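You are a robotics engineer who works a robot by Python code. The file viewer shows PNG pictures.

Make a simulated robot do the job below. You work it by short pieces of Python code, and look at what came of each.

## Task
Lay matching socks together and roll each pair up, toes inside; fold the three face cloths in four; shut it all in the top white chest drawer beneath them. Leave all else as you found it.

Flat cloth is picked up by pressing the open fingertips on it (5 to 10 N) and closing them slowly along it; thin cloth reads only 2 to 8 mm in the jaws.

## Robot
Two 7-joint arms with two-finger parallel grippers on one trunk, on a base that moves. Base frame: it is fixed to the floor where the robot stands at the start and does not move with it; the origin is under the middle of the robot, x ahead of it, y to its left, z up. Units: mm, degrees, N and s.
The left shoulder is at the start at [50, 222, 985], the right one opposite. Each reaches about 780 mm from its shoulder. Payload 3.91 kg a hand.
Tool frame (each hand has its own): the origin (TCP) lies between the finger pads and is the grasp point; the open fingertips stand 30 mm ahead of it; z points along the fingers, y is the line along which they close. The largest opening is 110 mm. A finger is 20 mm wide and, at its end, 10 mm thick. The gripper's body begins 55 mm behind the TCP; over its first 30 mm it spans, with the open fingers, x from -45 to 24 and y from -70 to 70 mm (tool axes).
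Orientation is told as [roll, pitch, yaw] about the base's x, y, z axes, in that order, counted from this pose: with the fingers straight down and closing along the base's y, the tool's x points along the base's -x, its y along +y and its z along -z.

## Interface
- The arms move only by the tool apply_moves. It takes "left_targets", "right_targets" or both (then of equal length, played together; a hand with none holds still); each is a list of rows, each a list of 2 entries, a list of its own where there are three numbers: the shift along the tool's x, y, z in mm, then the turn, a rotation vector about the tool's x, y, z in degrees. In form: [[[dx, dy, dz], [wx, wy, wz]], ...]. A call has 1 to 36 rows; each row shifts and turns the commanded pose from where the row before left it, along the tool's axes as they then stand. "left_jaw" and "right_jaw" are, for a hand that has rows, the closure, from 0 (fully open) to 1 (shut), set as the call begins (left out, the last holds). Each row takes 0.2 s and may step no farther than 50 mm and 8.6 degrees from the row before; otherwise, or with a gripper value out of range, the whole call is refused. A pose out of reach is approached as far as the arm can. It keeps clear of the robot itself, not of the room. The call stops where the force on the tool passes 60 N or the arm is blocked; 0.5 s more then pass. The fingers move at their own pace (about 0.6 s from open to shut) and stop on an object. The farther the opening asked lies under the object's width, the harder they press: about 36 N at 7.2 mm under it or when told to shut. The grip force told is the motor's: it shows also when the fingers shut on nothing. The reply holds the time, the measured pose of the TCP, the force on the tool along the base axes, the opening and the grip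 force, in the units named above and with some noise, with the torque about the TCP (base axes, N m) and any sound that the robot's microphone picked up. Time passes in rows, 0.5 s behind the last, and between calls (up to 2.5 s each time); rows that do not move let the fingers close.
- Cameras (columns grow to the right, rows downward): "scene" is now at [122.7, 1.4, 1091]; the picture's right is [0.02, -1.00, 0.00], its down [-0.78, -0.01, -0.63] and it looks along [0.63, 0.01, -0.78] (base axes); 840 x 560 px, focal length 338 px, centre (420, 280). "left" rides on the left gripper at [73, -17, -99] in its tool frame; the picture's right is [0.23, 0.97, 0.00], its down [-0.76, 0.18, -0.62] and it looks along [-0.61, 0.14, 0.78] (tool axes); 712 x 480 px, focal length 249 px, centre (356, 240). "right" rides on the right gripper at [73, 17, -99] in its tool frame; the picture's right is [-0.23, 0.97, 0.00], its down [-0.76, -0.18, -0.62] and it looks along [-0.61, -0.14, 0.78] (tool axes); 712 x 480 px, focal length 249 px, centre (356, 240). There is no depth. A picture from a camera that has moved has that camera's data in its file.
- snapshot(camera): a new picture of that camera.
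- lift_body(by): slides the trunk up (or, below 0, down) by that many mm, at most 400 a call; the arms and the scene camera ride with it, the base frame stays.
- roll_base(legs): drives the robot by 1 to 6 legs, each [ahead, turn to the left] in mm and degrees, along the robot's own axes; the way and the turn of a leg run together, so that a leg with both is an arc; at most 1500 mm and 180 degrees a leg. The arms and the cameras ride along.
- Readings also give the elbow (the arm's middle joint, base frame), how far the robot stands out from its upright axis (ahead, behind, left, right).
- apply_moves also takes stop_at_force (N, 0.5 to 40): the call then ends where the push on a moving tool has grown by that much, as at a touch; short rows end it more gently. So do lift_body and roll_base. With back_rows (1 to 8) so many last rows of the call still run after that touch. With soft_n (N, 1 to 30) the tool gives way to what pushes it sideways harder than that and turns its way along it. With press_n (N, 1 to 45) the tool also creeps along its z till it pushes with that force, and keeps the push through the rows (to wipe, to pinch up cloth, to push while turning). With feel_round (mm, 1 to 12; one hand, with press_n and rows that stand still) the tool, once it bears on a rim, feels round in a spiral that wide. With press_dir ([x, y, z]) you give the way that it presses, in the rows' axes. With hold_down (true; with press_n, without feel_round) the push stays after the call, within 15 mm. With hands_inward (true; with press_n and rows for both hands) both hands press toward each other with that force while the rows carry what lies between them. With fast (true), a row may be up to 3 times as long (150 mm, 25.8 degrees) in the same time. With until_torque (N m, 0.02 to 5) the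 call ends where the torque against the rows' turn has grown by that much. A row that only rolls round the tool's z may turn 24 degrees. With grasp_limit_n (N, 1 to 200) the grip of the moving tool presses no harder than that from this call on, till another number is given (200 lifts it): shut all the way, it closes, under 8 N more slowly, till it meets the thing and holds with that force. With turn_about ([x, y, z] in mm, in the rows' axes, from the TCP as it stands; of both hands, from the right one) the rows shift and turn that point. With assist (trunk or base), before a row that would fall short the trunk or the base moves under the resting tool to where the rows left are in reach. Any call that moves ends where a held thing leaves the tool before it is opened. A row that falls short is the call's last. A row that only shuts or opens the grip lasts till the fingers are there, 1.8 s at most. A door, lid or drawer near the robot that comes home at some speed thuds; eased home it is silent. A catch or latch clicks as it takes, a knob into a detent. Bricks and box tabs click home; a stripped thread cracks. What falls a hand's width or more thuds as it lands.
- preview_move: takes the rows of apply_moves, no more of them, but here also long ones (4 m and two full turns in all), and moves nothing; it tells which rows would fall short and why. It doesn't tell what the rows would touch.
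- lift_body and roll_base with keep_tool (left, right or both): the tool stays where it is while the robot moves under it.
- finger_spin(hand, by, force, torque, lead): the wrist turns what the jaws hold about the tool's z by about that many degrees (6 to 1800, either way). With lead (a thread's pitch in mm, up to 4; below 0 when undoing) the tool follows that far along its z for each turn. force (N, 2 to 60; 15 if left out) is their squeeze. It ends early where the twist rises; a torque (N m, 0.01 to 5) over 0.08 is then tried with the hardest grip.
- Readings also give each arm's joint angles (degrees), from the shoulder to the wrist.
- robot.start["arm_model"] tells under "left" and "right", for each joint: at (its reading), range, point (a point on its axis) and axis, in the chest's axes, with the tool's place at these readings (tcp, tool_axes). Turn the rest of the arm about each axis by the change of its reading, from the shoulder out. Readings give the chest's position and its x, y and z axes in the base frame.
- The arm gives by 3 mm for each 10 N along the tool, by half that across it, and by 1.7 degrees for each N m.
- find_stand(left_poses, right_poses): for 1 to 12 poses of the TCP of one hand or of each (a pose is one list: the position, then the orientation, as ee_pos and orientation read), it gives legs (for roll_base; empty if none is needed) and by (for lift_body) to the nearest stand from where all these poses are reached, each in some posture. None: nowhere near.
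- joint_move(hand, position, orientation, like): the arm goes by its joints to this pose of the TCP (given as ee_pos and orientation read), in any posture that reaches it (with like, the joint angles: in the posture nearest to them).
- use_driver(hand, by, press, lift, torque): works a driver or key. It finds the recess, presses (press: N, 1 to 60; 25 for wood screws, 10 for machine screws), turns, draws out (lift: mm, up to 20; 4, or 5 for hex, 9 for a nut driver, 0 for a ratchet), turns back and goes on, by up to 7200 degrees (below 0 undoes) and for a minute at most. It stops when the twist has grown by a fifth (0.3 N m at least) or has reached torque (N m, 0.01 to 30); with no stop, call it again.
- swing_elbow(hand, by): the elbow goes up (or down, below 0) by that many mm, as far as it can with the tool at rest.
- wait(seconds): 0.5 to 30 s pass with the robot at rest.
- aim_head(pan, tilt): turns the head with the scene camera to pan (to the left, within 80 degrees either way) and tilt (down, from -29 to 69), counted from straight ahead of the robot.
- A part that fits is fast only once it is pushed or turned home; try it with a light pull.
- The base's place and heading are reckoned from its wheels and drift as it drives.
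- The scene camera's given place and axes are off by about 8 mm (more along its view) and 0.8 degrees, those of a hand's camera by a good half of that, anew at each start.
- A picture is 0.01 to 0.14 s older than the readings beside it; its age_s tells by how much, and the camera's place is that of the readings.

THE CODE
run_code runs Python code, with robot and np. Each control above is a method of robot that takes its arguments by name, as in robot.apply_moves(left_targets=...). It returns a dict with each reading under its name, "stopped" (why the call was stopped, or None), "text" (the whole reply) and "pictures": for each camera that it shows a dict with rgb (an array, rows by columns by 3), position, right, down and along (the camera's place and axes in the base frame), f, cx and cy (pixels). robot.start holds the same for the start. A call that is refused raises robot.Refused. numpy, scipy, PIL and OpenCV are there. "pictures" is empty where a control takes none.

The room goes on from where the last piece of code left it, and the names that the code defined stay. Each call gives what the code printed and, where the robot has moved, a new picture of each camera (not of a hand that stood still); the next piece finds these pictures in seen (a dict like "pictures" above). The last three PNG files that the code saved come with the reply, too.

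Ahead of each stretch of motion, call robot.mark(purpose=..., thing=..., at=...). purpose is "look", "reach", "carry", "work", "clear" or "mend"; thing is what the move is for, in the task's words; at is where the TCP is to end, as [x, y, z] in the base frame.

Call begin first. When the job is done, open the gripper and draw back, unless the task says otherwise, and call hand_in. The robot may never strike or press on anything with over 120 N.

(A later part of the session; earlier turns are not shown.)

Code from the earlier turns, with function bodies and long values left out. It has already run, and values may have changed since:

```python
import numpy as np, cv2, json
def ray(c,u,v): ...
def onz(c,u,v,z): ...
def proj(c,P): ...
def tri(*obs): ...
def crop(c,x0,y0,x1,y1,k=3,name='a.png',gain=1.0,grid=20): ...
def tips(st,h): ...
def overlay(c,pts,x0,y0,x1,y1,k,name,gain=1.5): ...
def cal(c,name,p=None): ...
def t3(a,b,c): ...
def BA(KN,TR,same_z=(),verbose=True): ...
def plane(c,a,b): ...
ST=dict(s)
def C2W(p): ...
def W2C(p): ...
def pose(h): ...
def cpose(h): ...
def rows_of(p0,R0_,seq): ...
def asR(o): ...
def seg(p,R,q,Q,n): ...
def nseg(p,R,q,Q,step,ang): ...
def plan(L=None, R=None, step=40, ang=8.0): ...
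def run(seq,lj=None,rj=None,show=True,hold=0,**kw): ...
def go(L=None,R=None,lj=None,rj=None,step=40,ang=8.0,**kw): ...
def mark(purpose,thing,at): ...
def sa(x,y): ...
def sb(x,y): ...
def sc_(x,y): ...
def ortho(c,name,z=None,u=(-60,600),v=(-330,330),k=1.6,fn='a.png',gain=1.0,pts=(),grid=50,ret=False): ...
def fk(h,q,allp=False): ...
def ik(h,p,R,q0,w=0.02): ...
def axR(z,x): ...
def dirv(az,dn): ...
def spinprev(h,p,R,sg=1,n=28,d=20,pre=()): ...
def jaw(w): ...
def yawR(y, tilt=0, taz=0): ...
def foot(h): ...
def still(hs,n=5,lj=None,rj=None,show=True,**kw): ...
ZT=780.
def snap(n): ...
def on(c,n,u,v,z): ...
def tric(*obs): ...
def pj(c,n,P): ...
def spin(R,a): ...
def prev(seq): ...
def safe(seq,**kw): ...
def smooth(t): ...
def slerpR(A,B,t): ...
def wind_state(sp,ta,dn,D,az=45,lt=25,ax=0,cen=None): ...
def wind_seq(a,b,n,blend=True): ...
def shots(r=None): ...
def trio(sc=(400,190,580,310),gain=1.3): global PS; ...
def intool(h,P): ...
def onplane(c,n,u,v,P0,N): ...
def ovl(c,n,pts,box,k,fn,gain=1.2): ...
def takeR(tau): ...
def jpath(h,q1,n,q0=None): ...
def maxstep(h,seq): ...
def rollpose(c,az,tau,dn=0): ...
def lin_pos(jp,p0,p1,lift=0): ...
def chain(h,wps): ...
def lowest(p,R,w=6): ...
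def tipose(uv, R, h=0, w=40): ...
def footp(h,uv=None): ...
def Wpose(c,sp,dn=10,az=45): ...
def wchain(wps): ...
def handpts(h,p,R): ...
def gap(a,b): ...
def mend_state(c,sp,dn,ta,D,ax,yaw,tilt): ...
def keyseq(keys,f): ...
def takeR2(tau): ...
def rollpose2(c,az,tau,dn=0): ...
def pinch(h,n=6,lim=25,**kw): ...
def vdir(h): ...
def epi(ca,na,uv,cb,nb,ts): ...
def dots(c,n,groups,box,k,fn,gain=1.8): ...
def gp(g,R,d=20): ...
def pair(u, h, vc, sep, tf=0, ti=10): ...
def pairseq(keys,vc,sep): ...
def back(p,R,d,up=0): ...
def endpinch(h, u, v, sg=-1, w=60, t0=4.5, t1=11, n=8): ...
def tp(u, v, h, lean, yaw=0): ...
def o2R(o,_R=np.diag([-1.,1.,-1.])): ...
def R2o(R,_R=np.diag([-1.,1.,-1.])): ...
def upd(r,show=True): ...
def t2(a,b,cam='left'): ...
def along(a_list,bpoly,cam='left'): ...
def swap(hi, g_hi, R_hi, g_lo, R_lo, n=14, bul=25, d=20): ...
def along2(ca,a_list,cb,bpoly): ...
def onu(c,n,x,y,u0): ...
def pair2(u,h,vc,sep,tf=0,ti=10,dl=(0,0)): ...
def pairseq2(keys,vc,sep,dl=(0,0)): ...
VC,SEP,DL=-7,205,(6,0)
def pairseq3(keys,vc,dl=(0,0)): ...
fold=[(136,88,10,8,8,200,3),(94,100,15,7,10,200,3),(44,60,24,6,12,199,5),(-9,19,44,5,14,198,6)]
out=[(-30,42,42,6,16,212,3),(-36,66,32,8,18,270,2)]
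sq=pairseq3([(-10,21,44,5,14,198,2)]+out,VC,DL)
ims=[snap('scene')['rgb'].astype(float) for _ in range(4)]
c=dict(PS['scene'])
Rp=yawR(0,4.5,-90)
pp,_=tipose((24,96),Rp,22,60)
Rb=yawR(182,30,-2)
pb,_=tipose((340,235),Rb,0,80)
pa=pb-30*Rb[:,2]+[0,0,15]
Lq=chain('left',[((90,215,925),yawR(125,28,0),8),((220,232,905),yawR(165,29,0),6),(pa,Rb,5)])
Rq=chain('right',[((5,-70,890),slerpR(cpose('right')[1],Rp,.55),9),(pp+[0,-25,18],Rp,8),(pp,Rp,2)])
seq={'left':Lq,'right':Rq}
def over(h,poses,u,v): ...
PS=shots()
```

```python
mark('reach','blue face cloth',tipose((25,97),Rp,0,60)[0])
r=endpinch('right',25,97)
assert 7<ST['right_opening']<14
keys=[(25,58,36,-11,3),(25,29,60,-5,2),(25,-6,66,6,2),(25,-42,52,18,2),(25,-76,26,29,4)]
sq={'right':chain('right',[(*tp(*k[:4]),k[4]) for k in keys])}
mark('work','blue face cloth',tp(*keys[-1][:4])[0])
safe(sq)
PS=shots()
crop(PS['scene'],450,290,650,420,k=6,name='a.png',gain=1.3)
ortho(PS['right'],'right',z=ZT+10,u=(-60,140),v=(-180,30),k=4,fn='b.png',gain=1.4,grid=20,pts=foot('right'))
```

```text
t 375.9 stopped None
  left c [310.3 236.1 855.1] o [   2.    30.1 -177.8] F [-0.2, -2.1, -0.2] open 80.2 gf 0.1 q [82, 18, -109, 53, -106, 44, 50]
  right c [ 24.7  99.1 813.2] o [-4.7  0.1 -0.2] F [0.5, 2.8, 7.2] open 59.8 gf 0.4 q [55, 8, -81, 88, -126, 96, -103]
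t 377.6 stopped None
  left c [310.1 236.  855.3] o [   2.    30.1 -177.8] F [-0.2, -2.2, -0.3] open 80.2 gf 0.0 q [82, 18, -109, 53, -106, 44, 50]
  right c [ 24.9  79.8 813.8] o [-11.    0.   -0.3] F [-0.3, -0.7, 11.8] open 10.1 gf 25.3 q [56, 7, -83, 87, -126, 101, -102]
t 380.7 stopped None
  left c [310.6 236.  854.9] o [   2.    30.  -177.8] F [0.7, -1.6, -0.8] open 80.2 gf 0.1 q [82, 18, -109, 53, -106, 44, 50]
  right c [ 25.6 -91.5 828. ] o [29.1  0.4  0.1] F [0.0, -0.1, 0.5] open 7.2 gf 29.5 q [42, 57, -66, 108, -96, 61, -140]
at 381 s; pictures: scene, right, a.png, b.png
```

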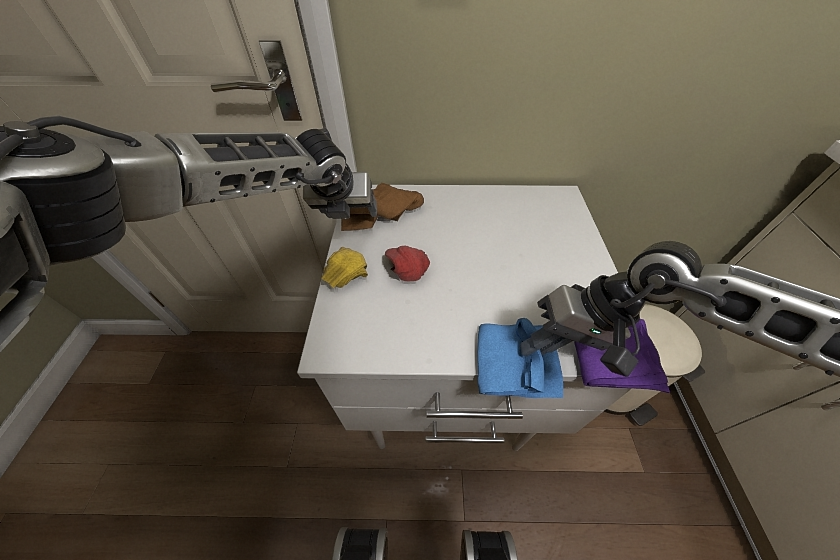

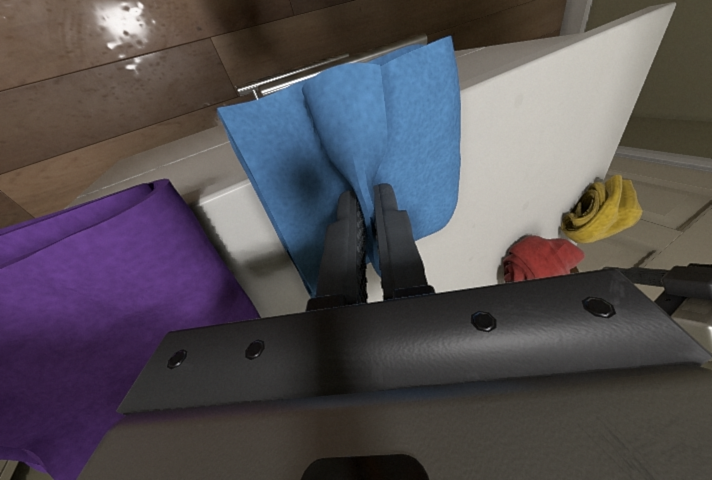

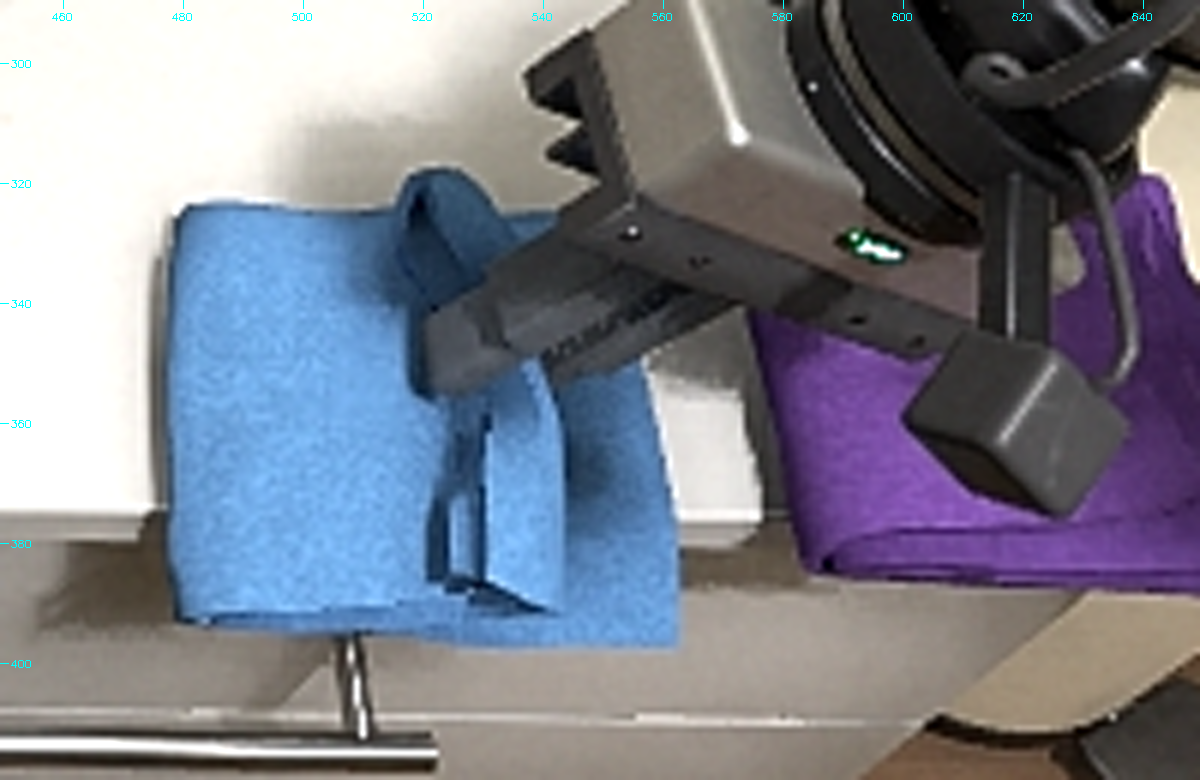

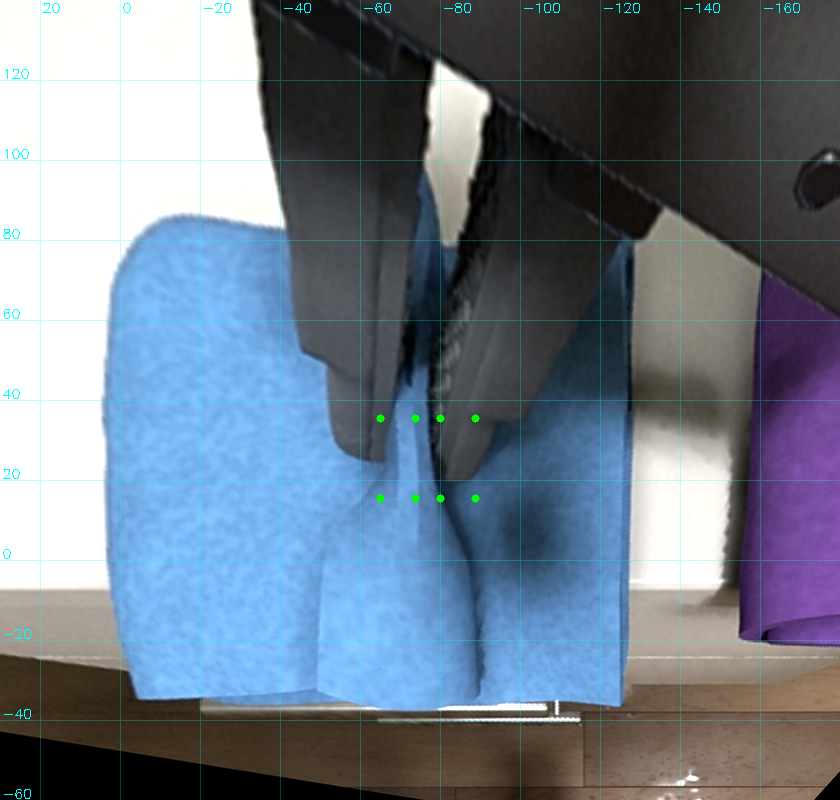

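```python
safe({'right':chain('right',[(*tp(24,-83,25,29),2)])},show=False)
sq={'right':chain('right',[(*tp(24,-92,26,27,-1),2),(*tp(24,-117,28,22,-3),3),(*tp(24,-140,42,18,-8),3),(*tp(26,-146,80,18,-20),2)])}
mark('clear','blue face cloth',sq['right'][-1][0])
safe(sq,rj=jaw(34))
PS=shots()
crop(PS['scene'],450,290,650,420,k=6,name='a.png',gain=1.3)
ortho(PS['left'],'left',z=ZT+6,u=(290,500),v=(80,310),k=4,fn='b.png',gain=1.8,grid=20,pts=[f+(pb-cpose('left')[0]) for f in foot('left')])
```

```text
t 383.8 stopped None
  left c [310.6 236.1 854.7] o [   2.    30.  -177.8] F [0.7, -1.5, -0.8] open 80.2 gf 0.0 q [82, 18, -109, 53, -106, 44, 50]
  right c [  25.2 -155.   888.4] o [ 16.7   6.1 -18.9] F [0.4, 0.6, -1.2] open 34.3 gf 0.0 q [49, 65, -63, 114, -96, 75, -117]
at 384 s; pictures: scene, right, a.png, b.png
```

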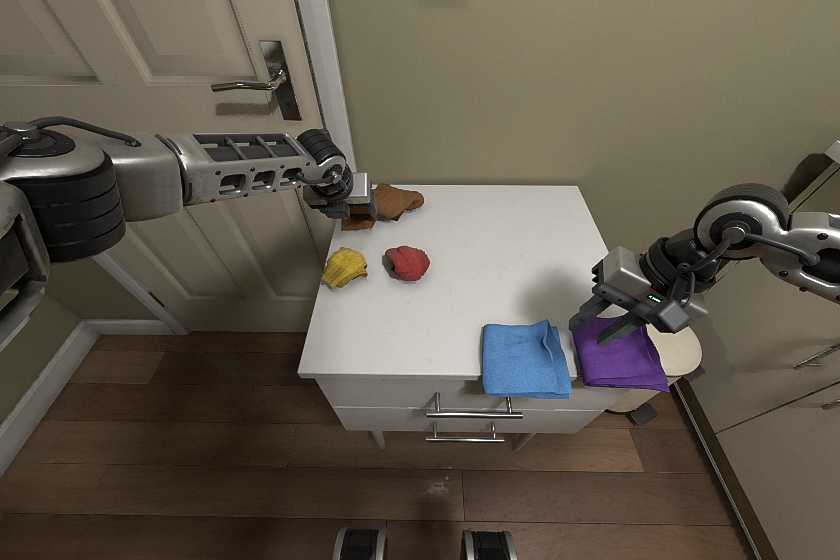

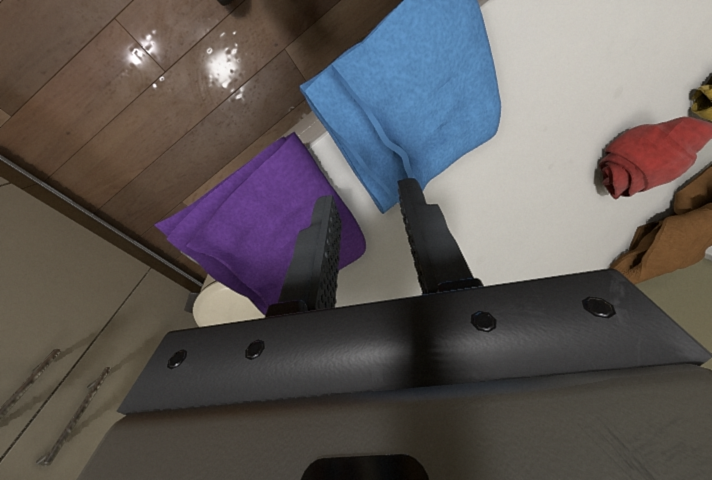

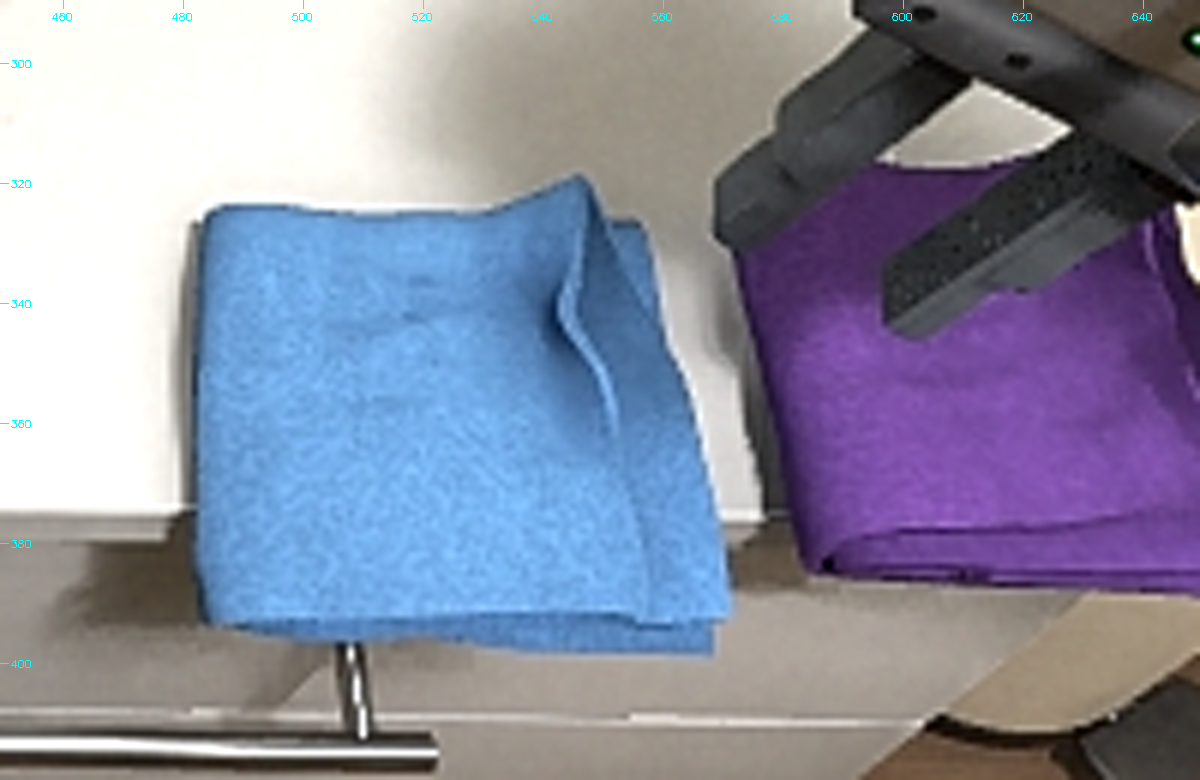

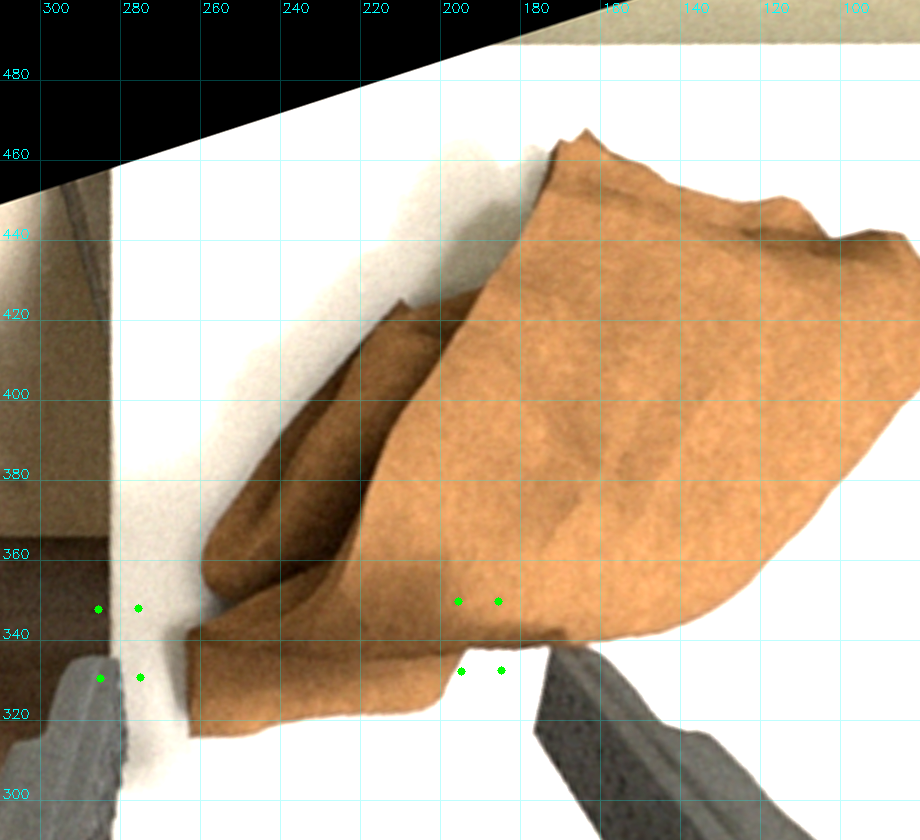

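```python
pb,_=tipose((333,232),Rb,2,80)
mark('reach','brown face cloth',pb)
safe({'left':chain('left',[(pb-20*Rb[:,2],Rb,2),(pb,Rb,3)])},show=False)
r=pinch('left',6,25,press_dir=vdir('left'))
```

```text
t 389.7 stopped None
  left c [318.1 233.7 811.4] o [   2.2   30.1 -176.9] F [-2.4, 1.5, 5.6] open 13.4 gf 19.2 q [75, 12, -108, 40, -104, 40, 45]
  right c [  25.1 -154.8  888.6] o [ 16.8   6.  -19.2] F [-0.1, -0.3, -1.7] open 34.3 gf 0.1 q [49, 65, -62, 114, -96, 75, -116]
at 390 s; pictures: scene, left
```

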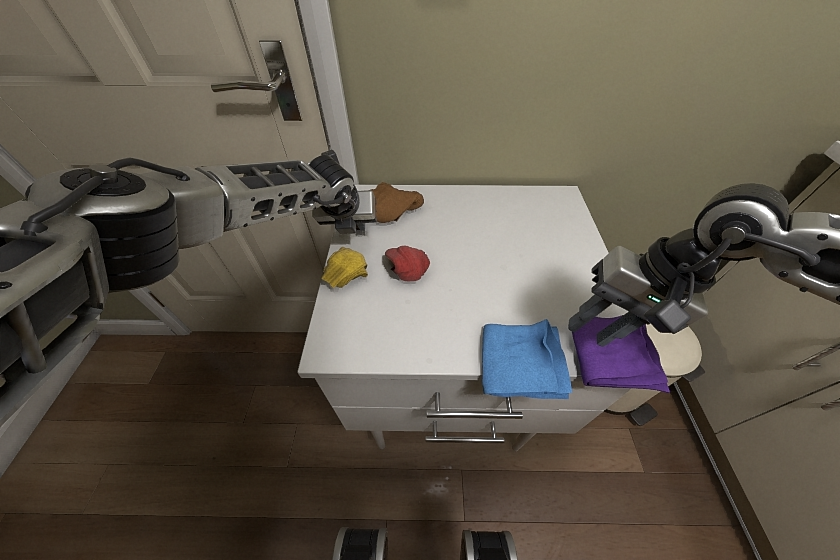

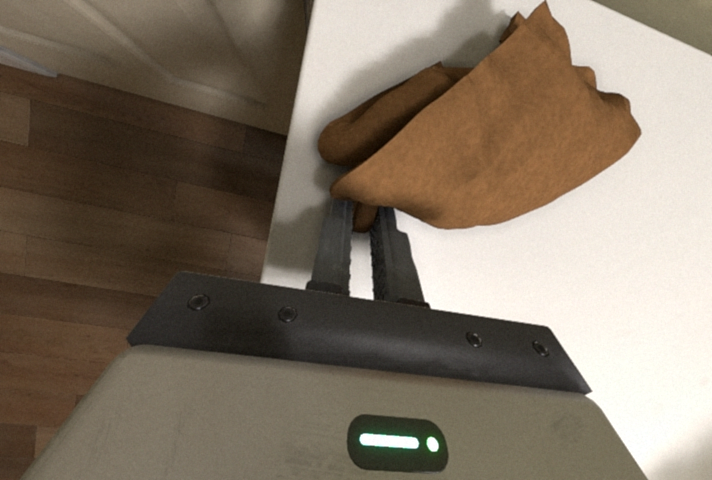

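```python
Rh=yawR(180,12,0)
Lq=chain('left',[((320,225,900),yawR(182,30,0),4),((305,205,1080),yawR(181,28,0),7),((250,175,1175),yawR(180,22,0),5),((140,135,1185),Rh,6)])
RRw=axR(dirv(62,0),[0,0,1]);pRw=np.array([50,-50,985.])
Rq=chain('right',[((50,-120,940),slerpR(cpose('right')[1],RRw,.5),11),(pRw,RRw,11)])
sq={'left':Lq,'right':Rq}
print(maxstep('right',Rq),min(lowest(*a,30) for a in Rq),min(gap(a,b) for a,b in zip(Lq,Rq)))
mark('carry','brown face cloth',(140,135,1185))
safe(sq,rj=jaw(26),hold=2)
```

```text
(np.float64(7.565144080496947), np.float64(5.080437192310982)) 855.5364783682511 222.6423471161509
t 394.6 stopped None
  left c [ 140.4  136.1 1183.6] o [  0.3  11.7 180. ] F [1.7, -0.2, -0.1] open 12.7 gf 19.6 q [117, 19, -92, 79, -76, 95, 61]
  right c [ 50.1 -50.9 985.2] o [166.9  89.6  48.9] F [-1.0, 0.6, -1.0] open 26.4 gf 0.1 q [9, 61, -36, 118, -20, 21, -108]
at 395 s; pictures: scene, right, left
```

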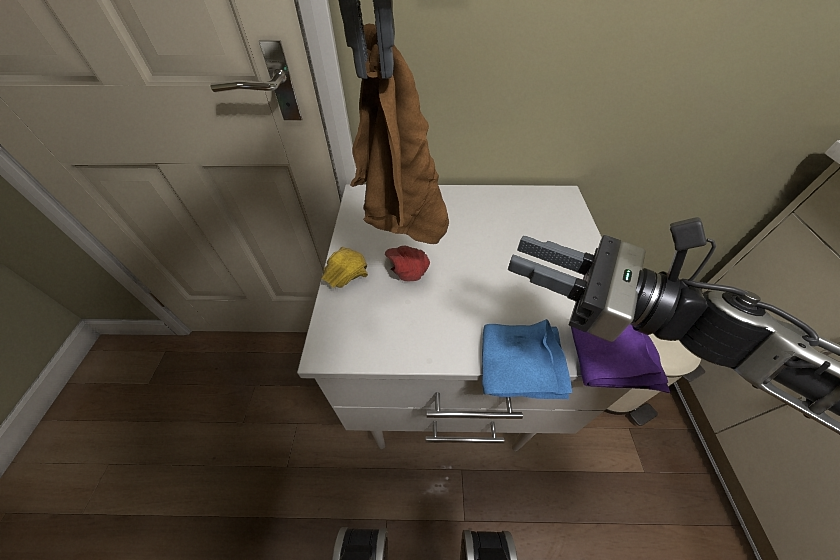

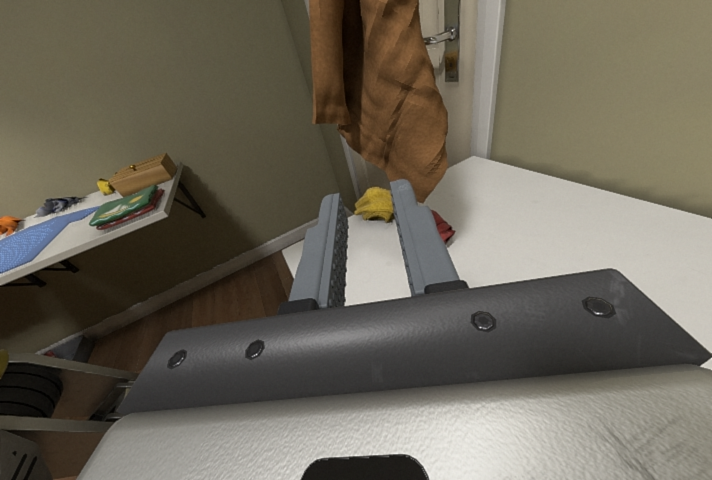

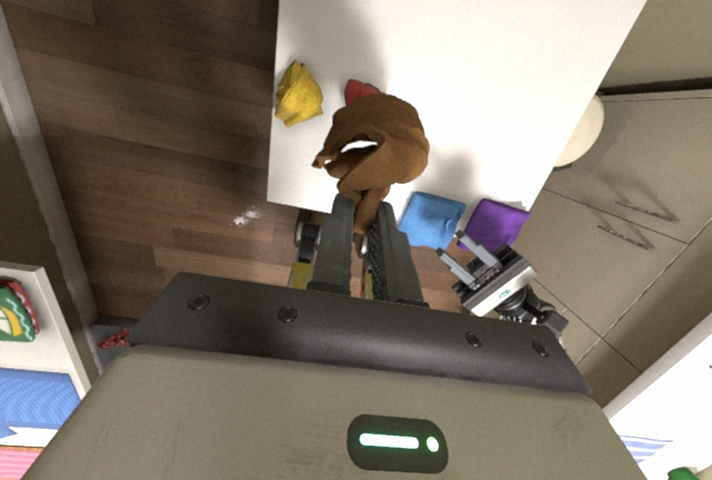

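```python
PS=shots();Sc,Lf,Rt=PS['scene'],PS['left'],PS['right']
crop(PS['scene'],300,30,470,290,k=4,name='a.png',gain=1.7,grid=10)
crop(PS['right'],260,0,480,260,k=4,name='b.png',gain=1.8,grid=10)
crop(PS['left'],270,30,490,260,k=4,name='c.png',gain=1.4,grid=10)
```

```text
at 396 s; pictures: a.png, b.png, c.png
```

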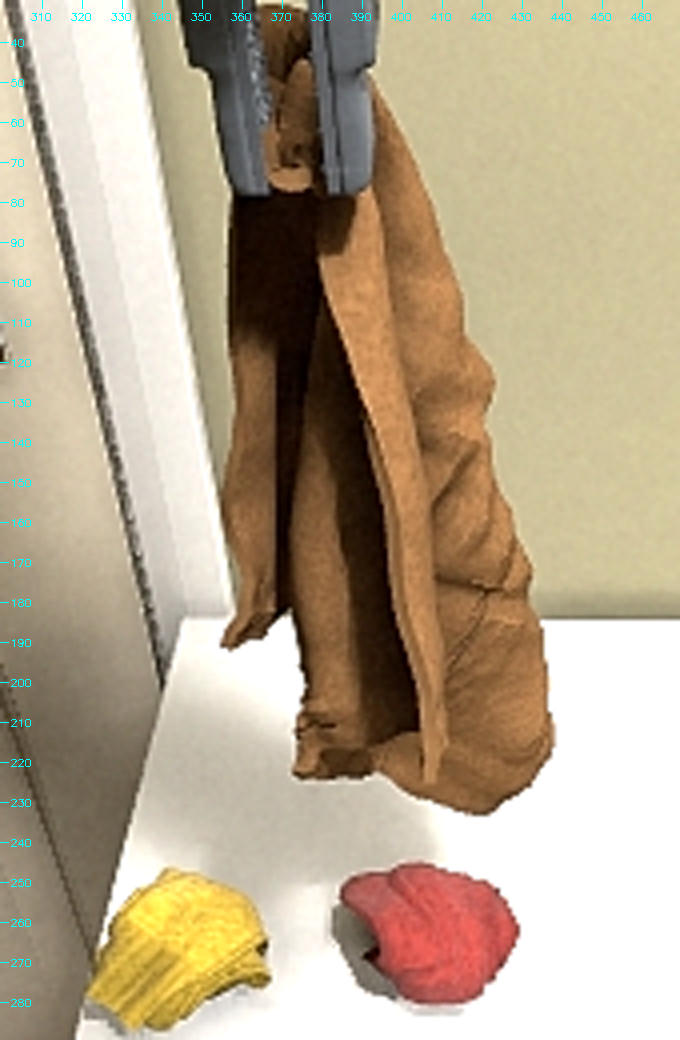

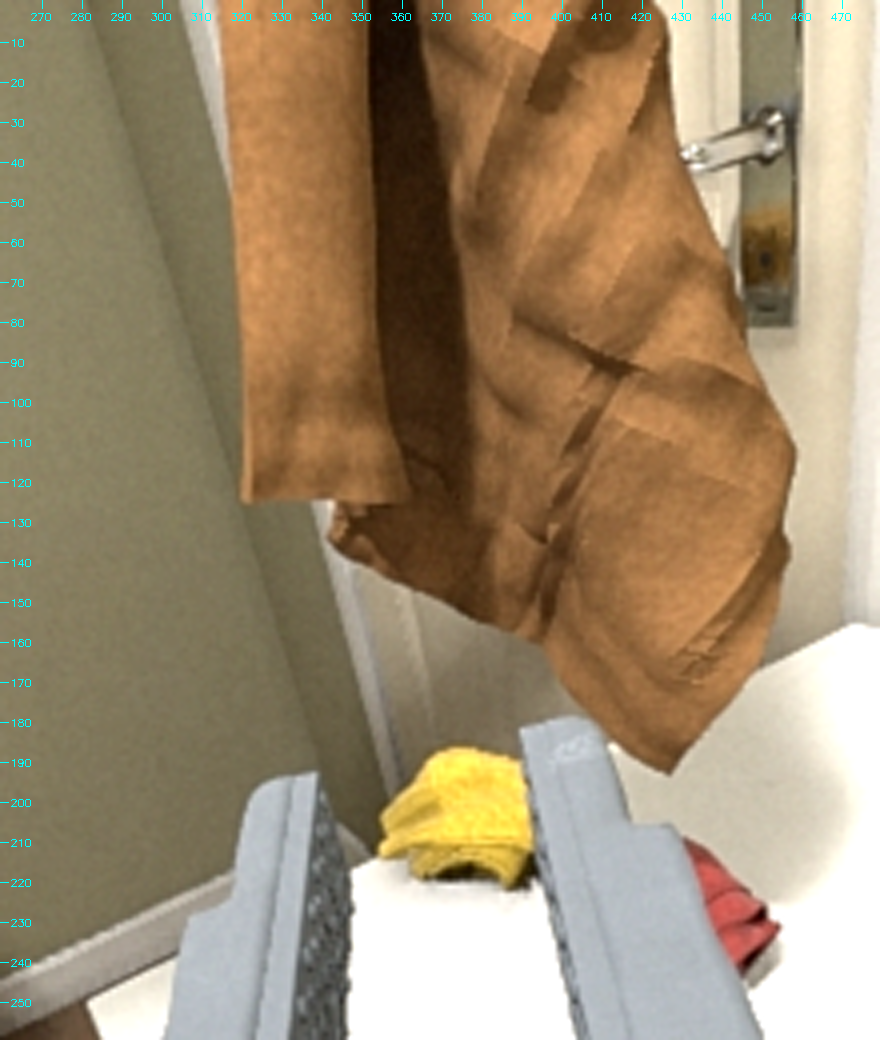

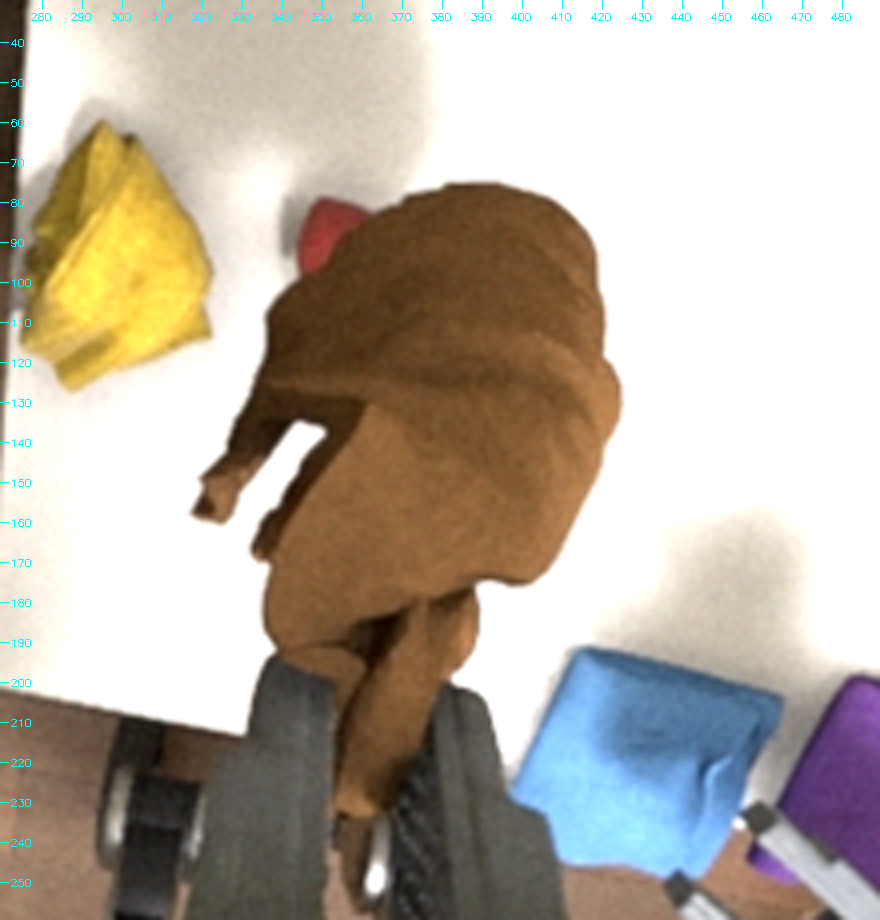

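```python
PS=shots();Sc,Lf,Rt=PS['scene'],PS['left'],PS['right']
crop(PS['scene'],340,150,450,250,k=9,name='a.png',gain=1.9,grid=10)
crop(PS['right'],300,60,420,180,k=7,name='b.png',gain=1.9,grid=10)
print(tric((Sc,'scene',407,225),(Rt,'right',320,124)))
along2('right',[(335,124),(350,124.5),(361,125)],'scene',[(407,225),(410,218),(412,200),(410,185)])
along2('right',[(320,100),(319,70),(316,30)],'scene',[(406,225),(403,200),(397,175),(393,145),(385,115)])
```

```text
(array([  90.1,  107.8, 1003.1]), [0.7, 0.7])
(335, 124) [408.6 221.3] (array([103.5, 106.5, 998.2]), [0.0, 0.0])
(350, 124.5) [410.1 217.1] (array([117.9, 105.2, 993.1]), [0.2, 0.2])
(361, 125) [410.5 213.3] (array([129.7, 105.3, 989.2]), [0.2, 0.2])
(320, 100) [404.3 210.5] (array([  97.1,  110.7, 1020.7]), [0.0, 0.0])
(319, 70) [401.1 192.1] (array([ 104.7,  113.8, 1041.9]), [0.2, 0.2])
(316, 30) [395.9 167.1] (array([ 113.5,  118.7, 1068.6]), [0.2, 0.2])
at 398 s; pictures: a.png, b.png
```

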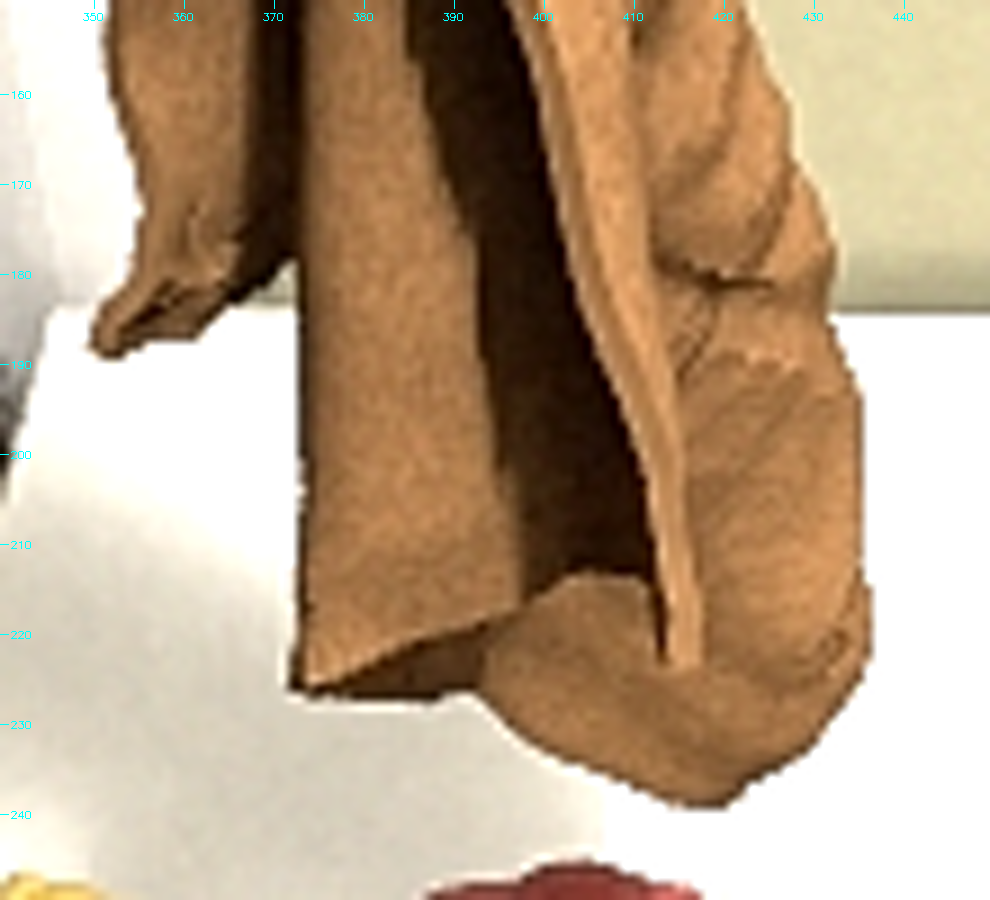

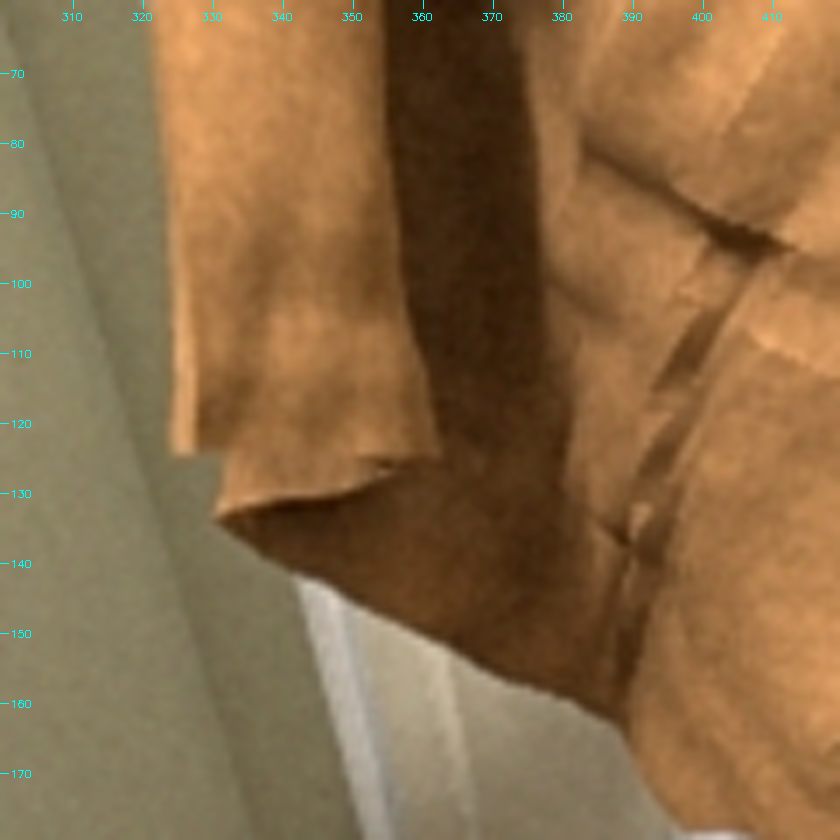

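```python
Rh2=yawR(230,12,50);ph2=np.array([138,146,1154.])-30*Rh2[:,2]
RR=axR(dirv(52,15),[0,0,1]);pR=np.array([134,80,1017.])-85*RR[:,2]
sq={'left':chain('left',[(ph2,Rh2,12)]),'right':chain('right',[(pR,RR,12)])}
print(pR,min(gap(a,b) for a,b in zip(sq['left'],sq['right'])))
mark('reach','brown face cloth',pR)
safe(sq,hold=3)
```

```text
[  83.5   15.3 1039. ] 144.50331677871065
t 401.5 stopped None
  left c [ 133.9  140.4 1183.7] o [   0.1   12.2 -130.4] F [1.2, -0.8, -0.1] open 12.0 gf 20.2 q [122, 13, -99, 74, -72, 101, 108]
  right c [  83.4   16.3 1038.7] o [   0.3   74.9 -127.5] F [-0.2, 0.4, 0.1] open 26.4 gf 0.0 q [86, 59, -105, 129, -4, -19, -95]
at 402 s; pictures: scene, right, left
```

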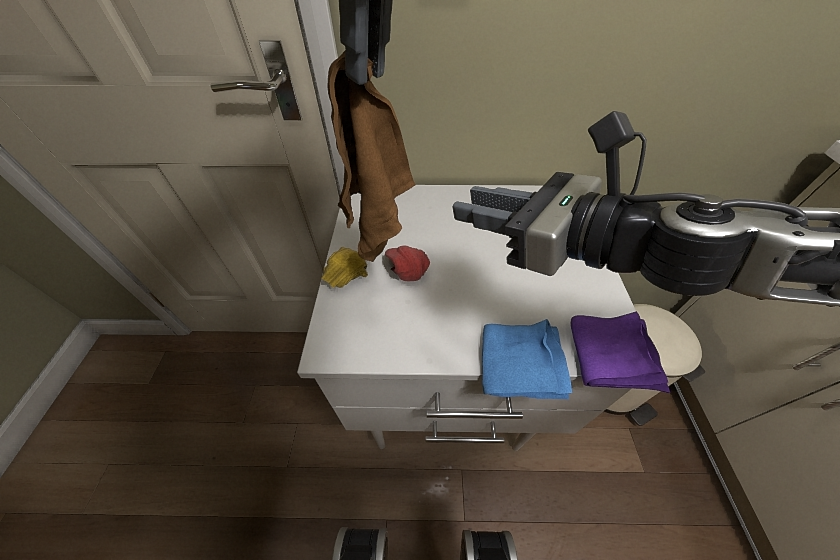

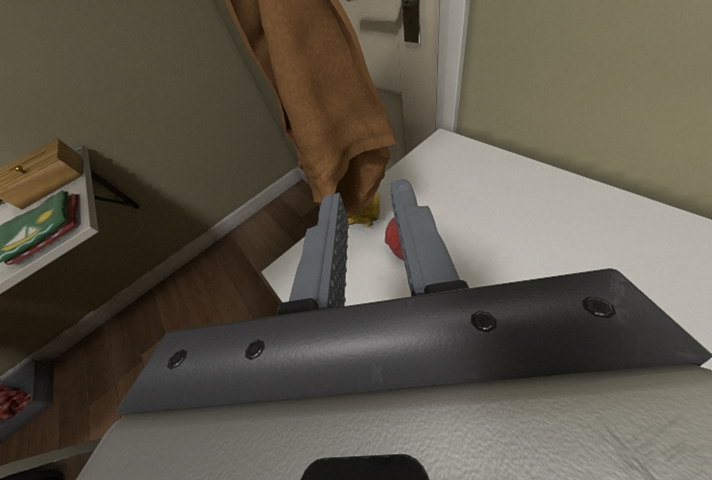

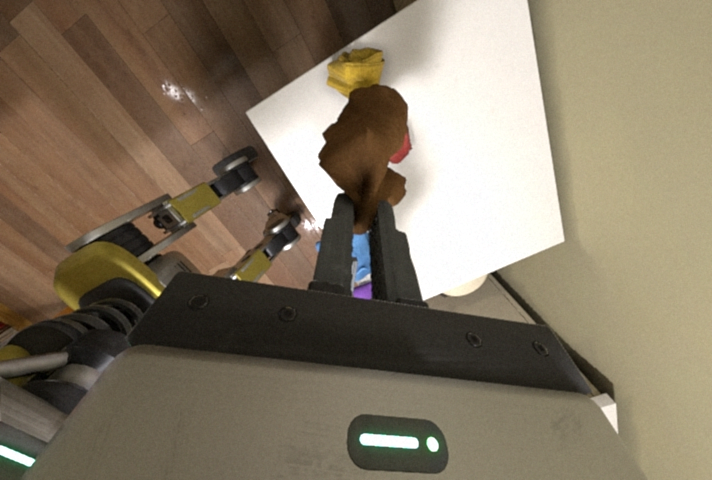

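```python
PS=shots();Sc,Lf,Rt=PS['scene'],PS['left'],PS['right']
crop(PS['scene'],330,130,500,260,k=7,name='a.png',gain=1.8,grid=10)
crop(PS['right'],270,60,470,260,k=5,name='b.png',gain=1.8,grid=10)
crop(PS['left'],290,60,490,260,k=4,name='c.png',gain=1.4,grid=10)
```

```text
at 403 s; pictures: a.png, b.png, c.png
```

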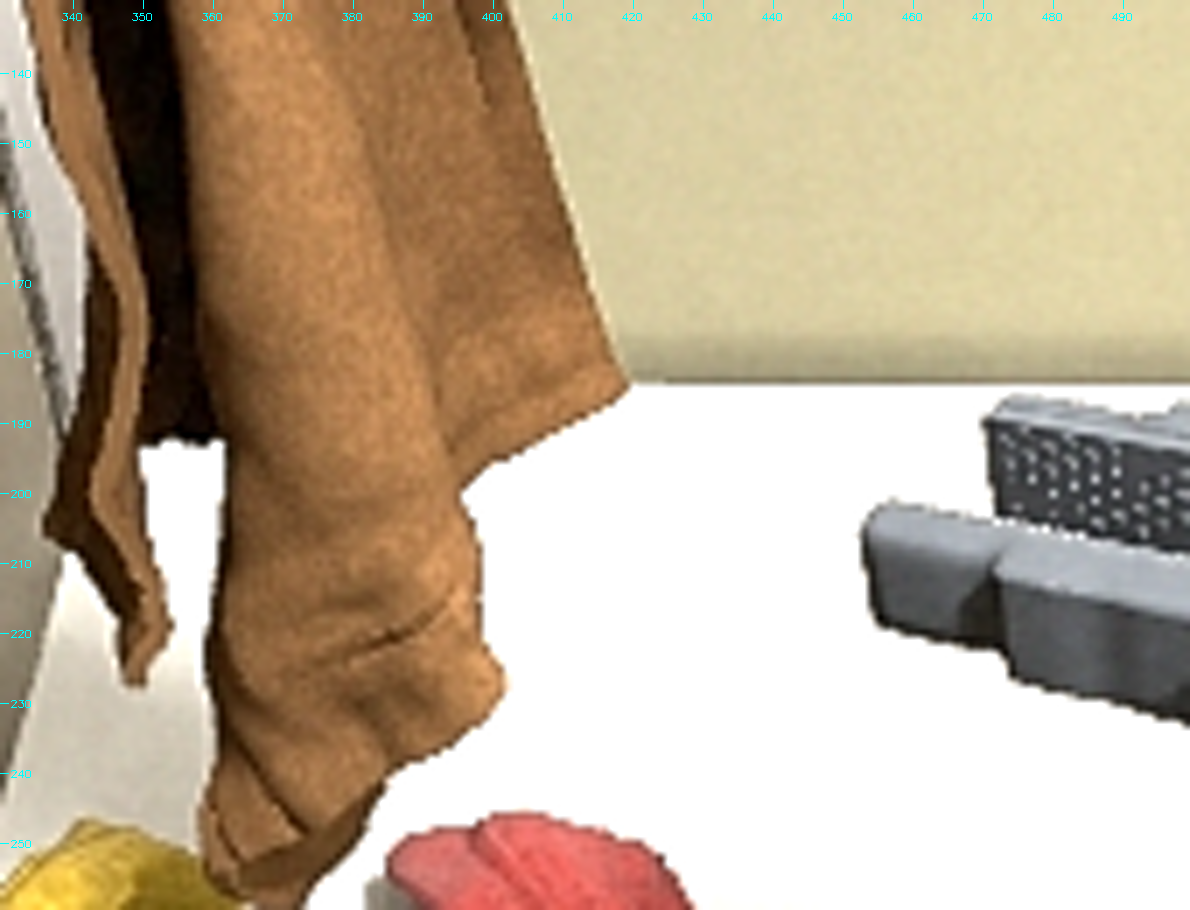

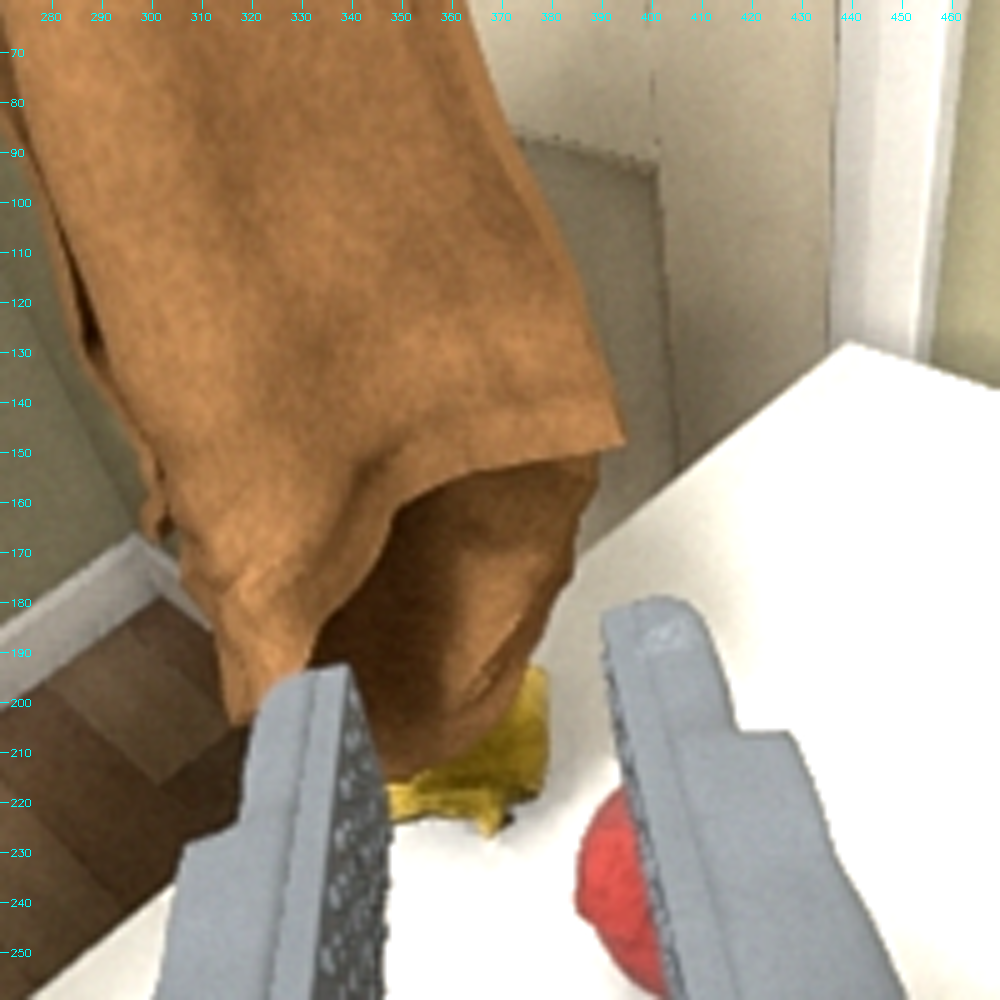

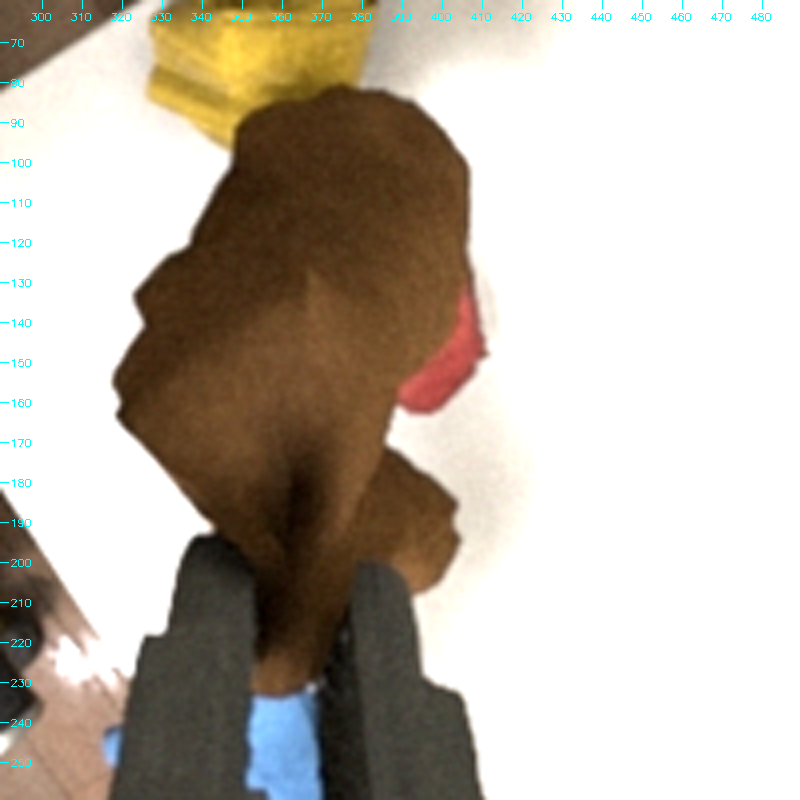

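```python
print(tric((Sc,'scene',420,185),(Rt,'right',394.5,148)))
along2('right',[(380,151),(365,153),(350,159)],'scene',[(420,185),(408,191),(399,196),(395,200),(398,212)])
along2('right',[(388,128),(381,105),(369,80)],'scene',[(420,185),(414,166),(408,145),(402,128),(395,105)])
PS=shots();Sc,Lf,Rt=PS['scene'],PS['left'],PS['right']
crop(PS['scene'],330,130,500,260,k=7,name='a.png',gain=1.8,grid=10)
crop(PS['right'],270,60,470,260,k=5,name='b.png',gain=1.8,grid=10)
```

```text
(array([ 172.2,   92.8, 1001.9]), [1.7, 1.7])
(380, 151) [399.9 195.5] (array([179.8, 122.6, 980.6]), [0.0, 0.0])
(365, 153) [396.5 198.5] (array([164.6, 126.3, 986.7]), [0.0, 0.0])
(350, 159) [395.9 203.8] (array([146.4, 125.6, 992. ]), [0.2, 0.2])
(388, 128) [417.5 177. ] (array([ 170.6,   96.5, 1017.8]), [0.1, 0.1])
(381, 105) [413.7 164.9] (array([ 171. ,  101.1, 1035.2]), [0.3, 0.3])
(369, 80) [410.5 153.8] (array([ 166.3,  104.6, 1053.8]), [0.2, 0.2])
at 405 s; pictures: a.png, b.png
```

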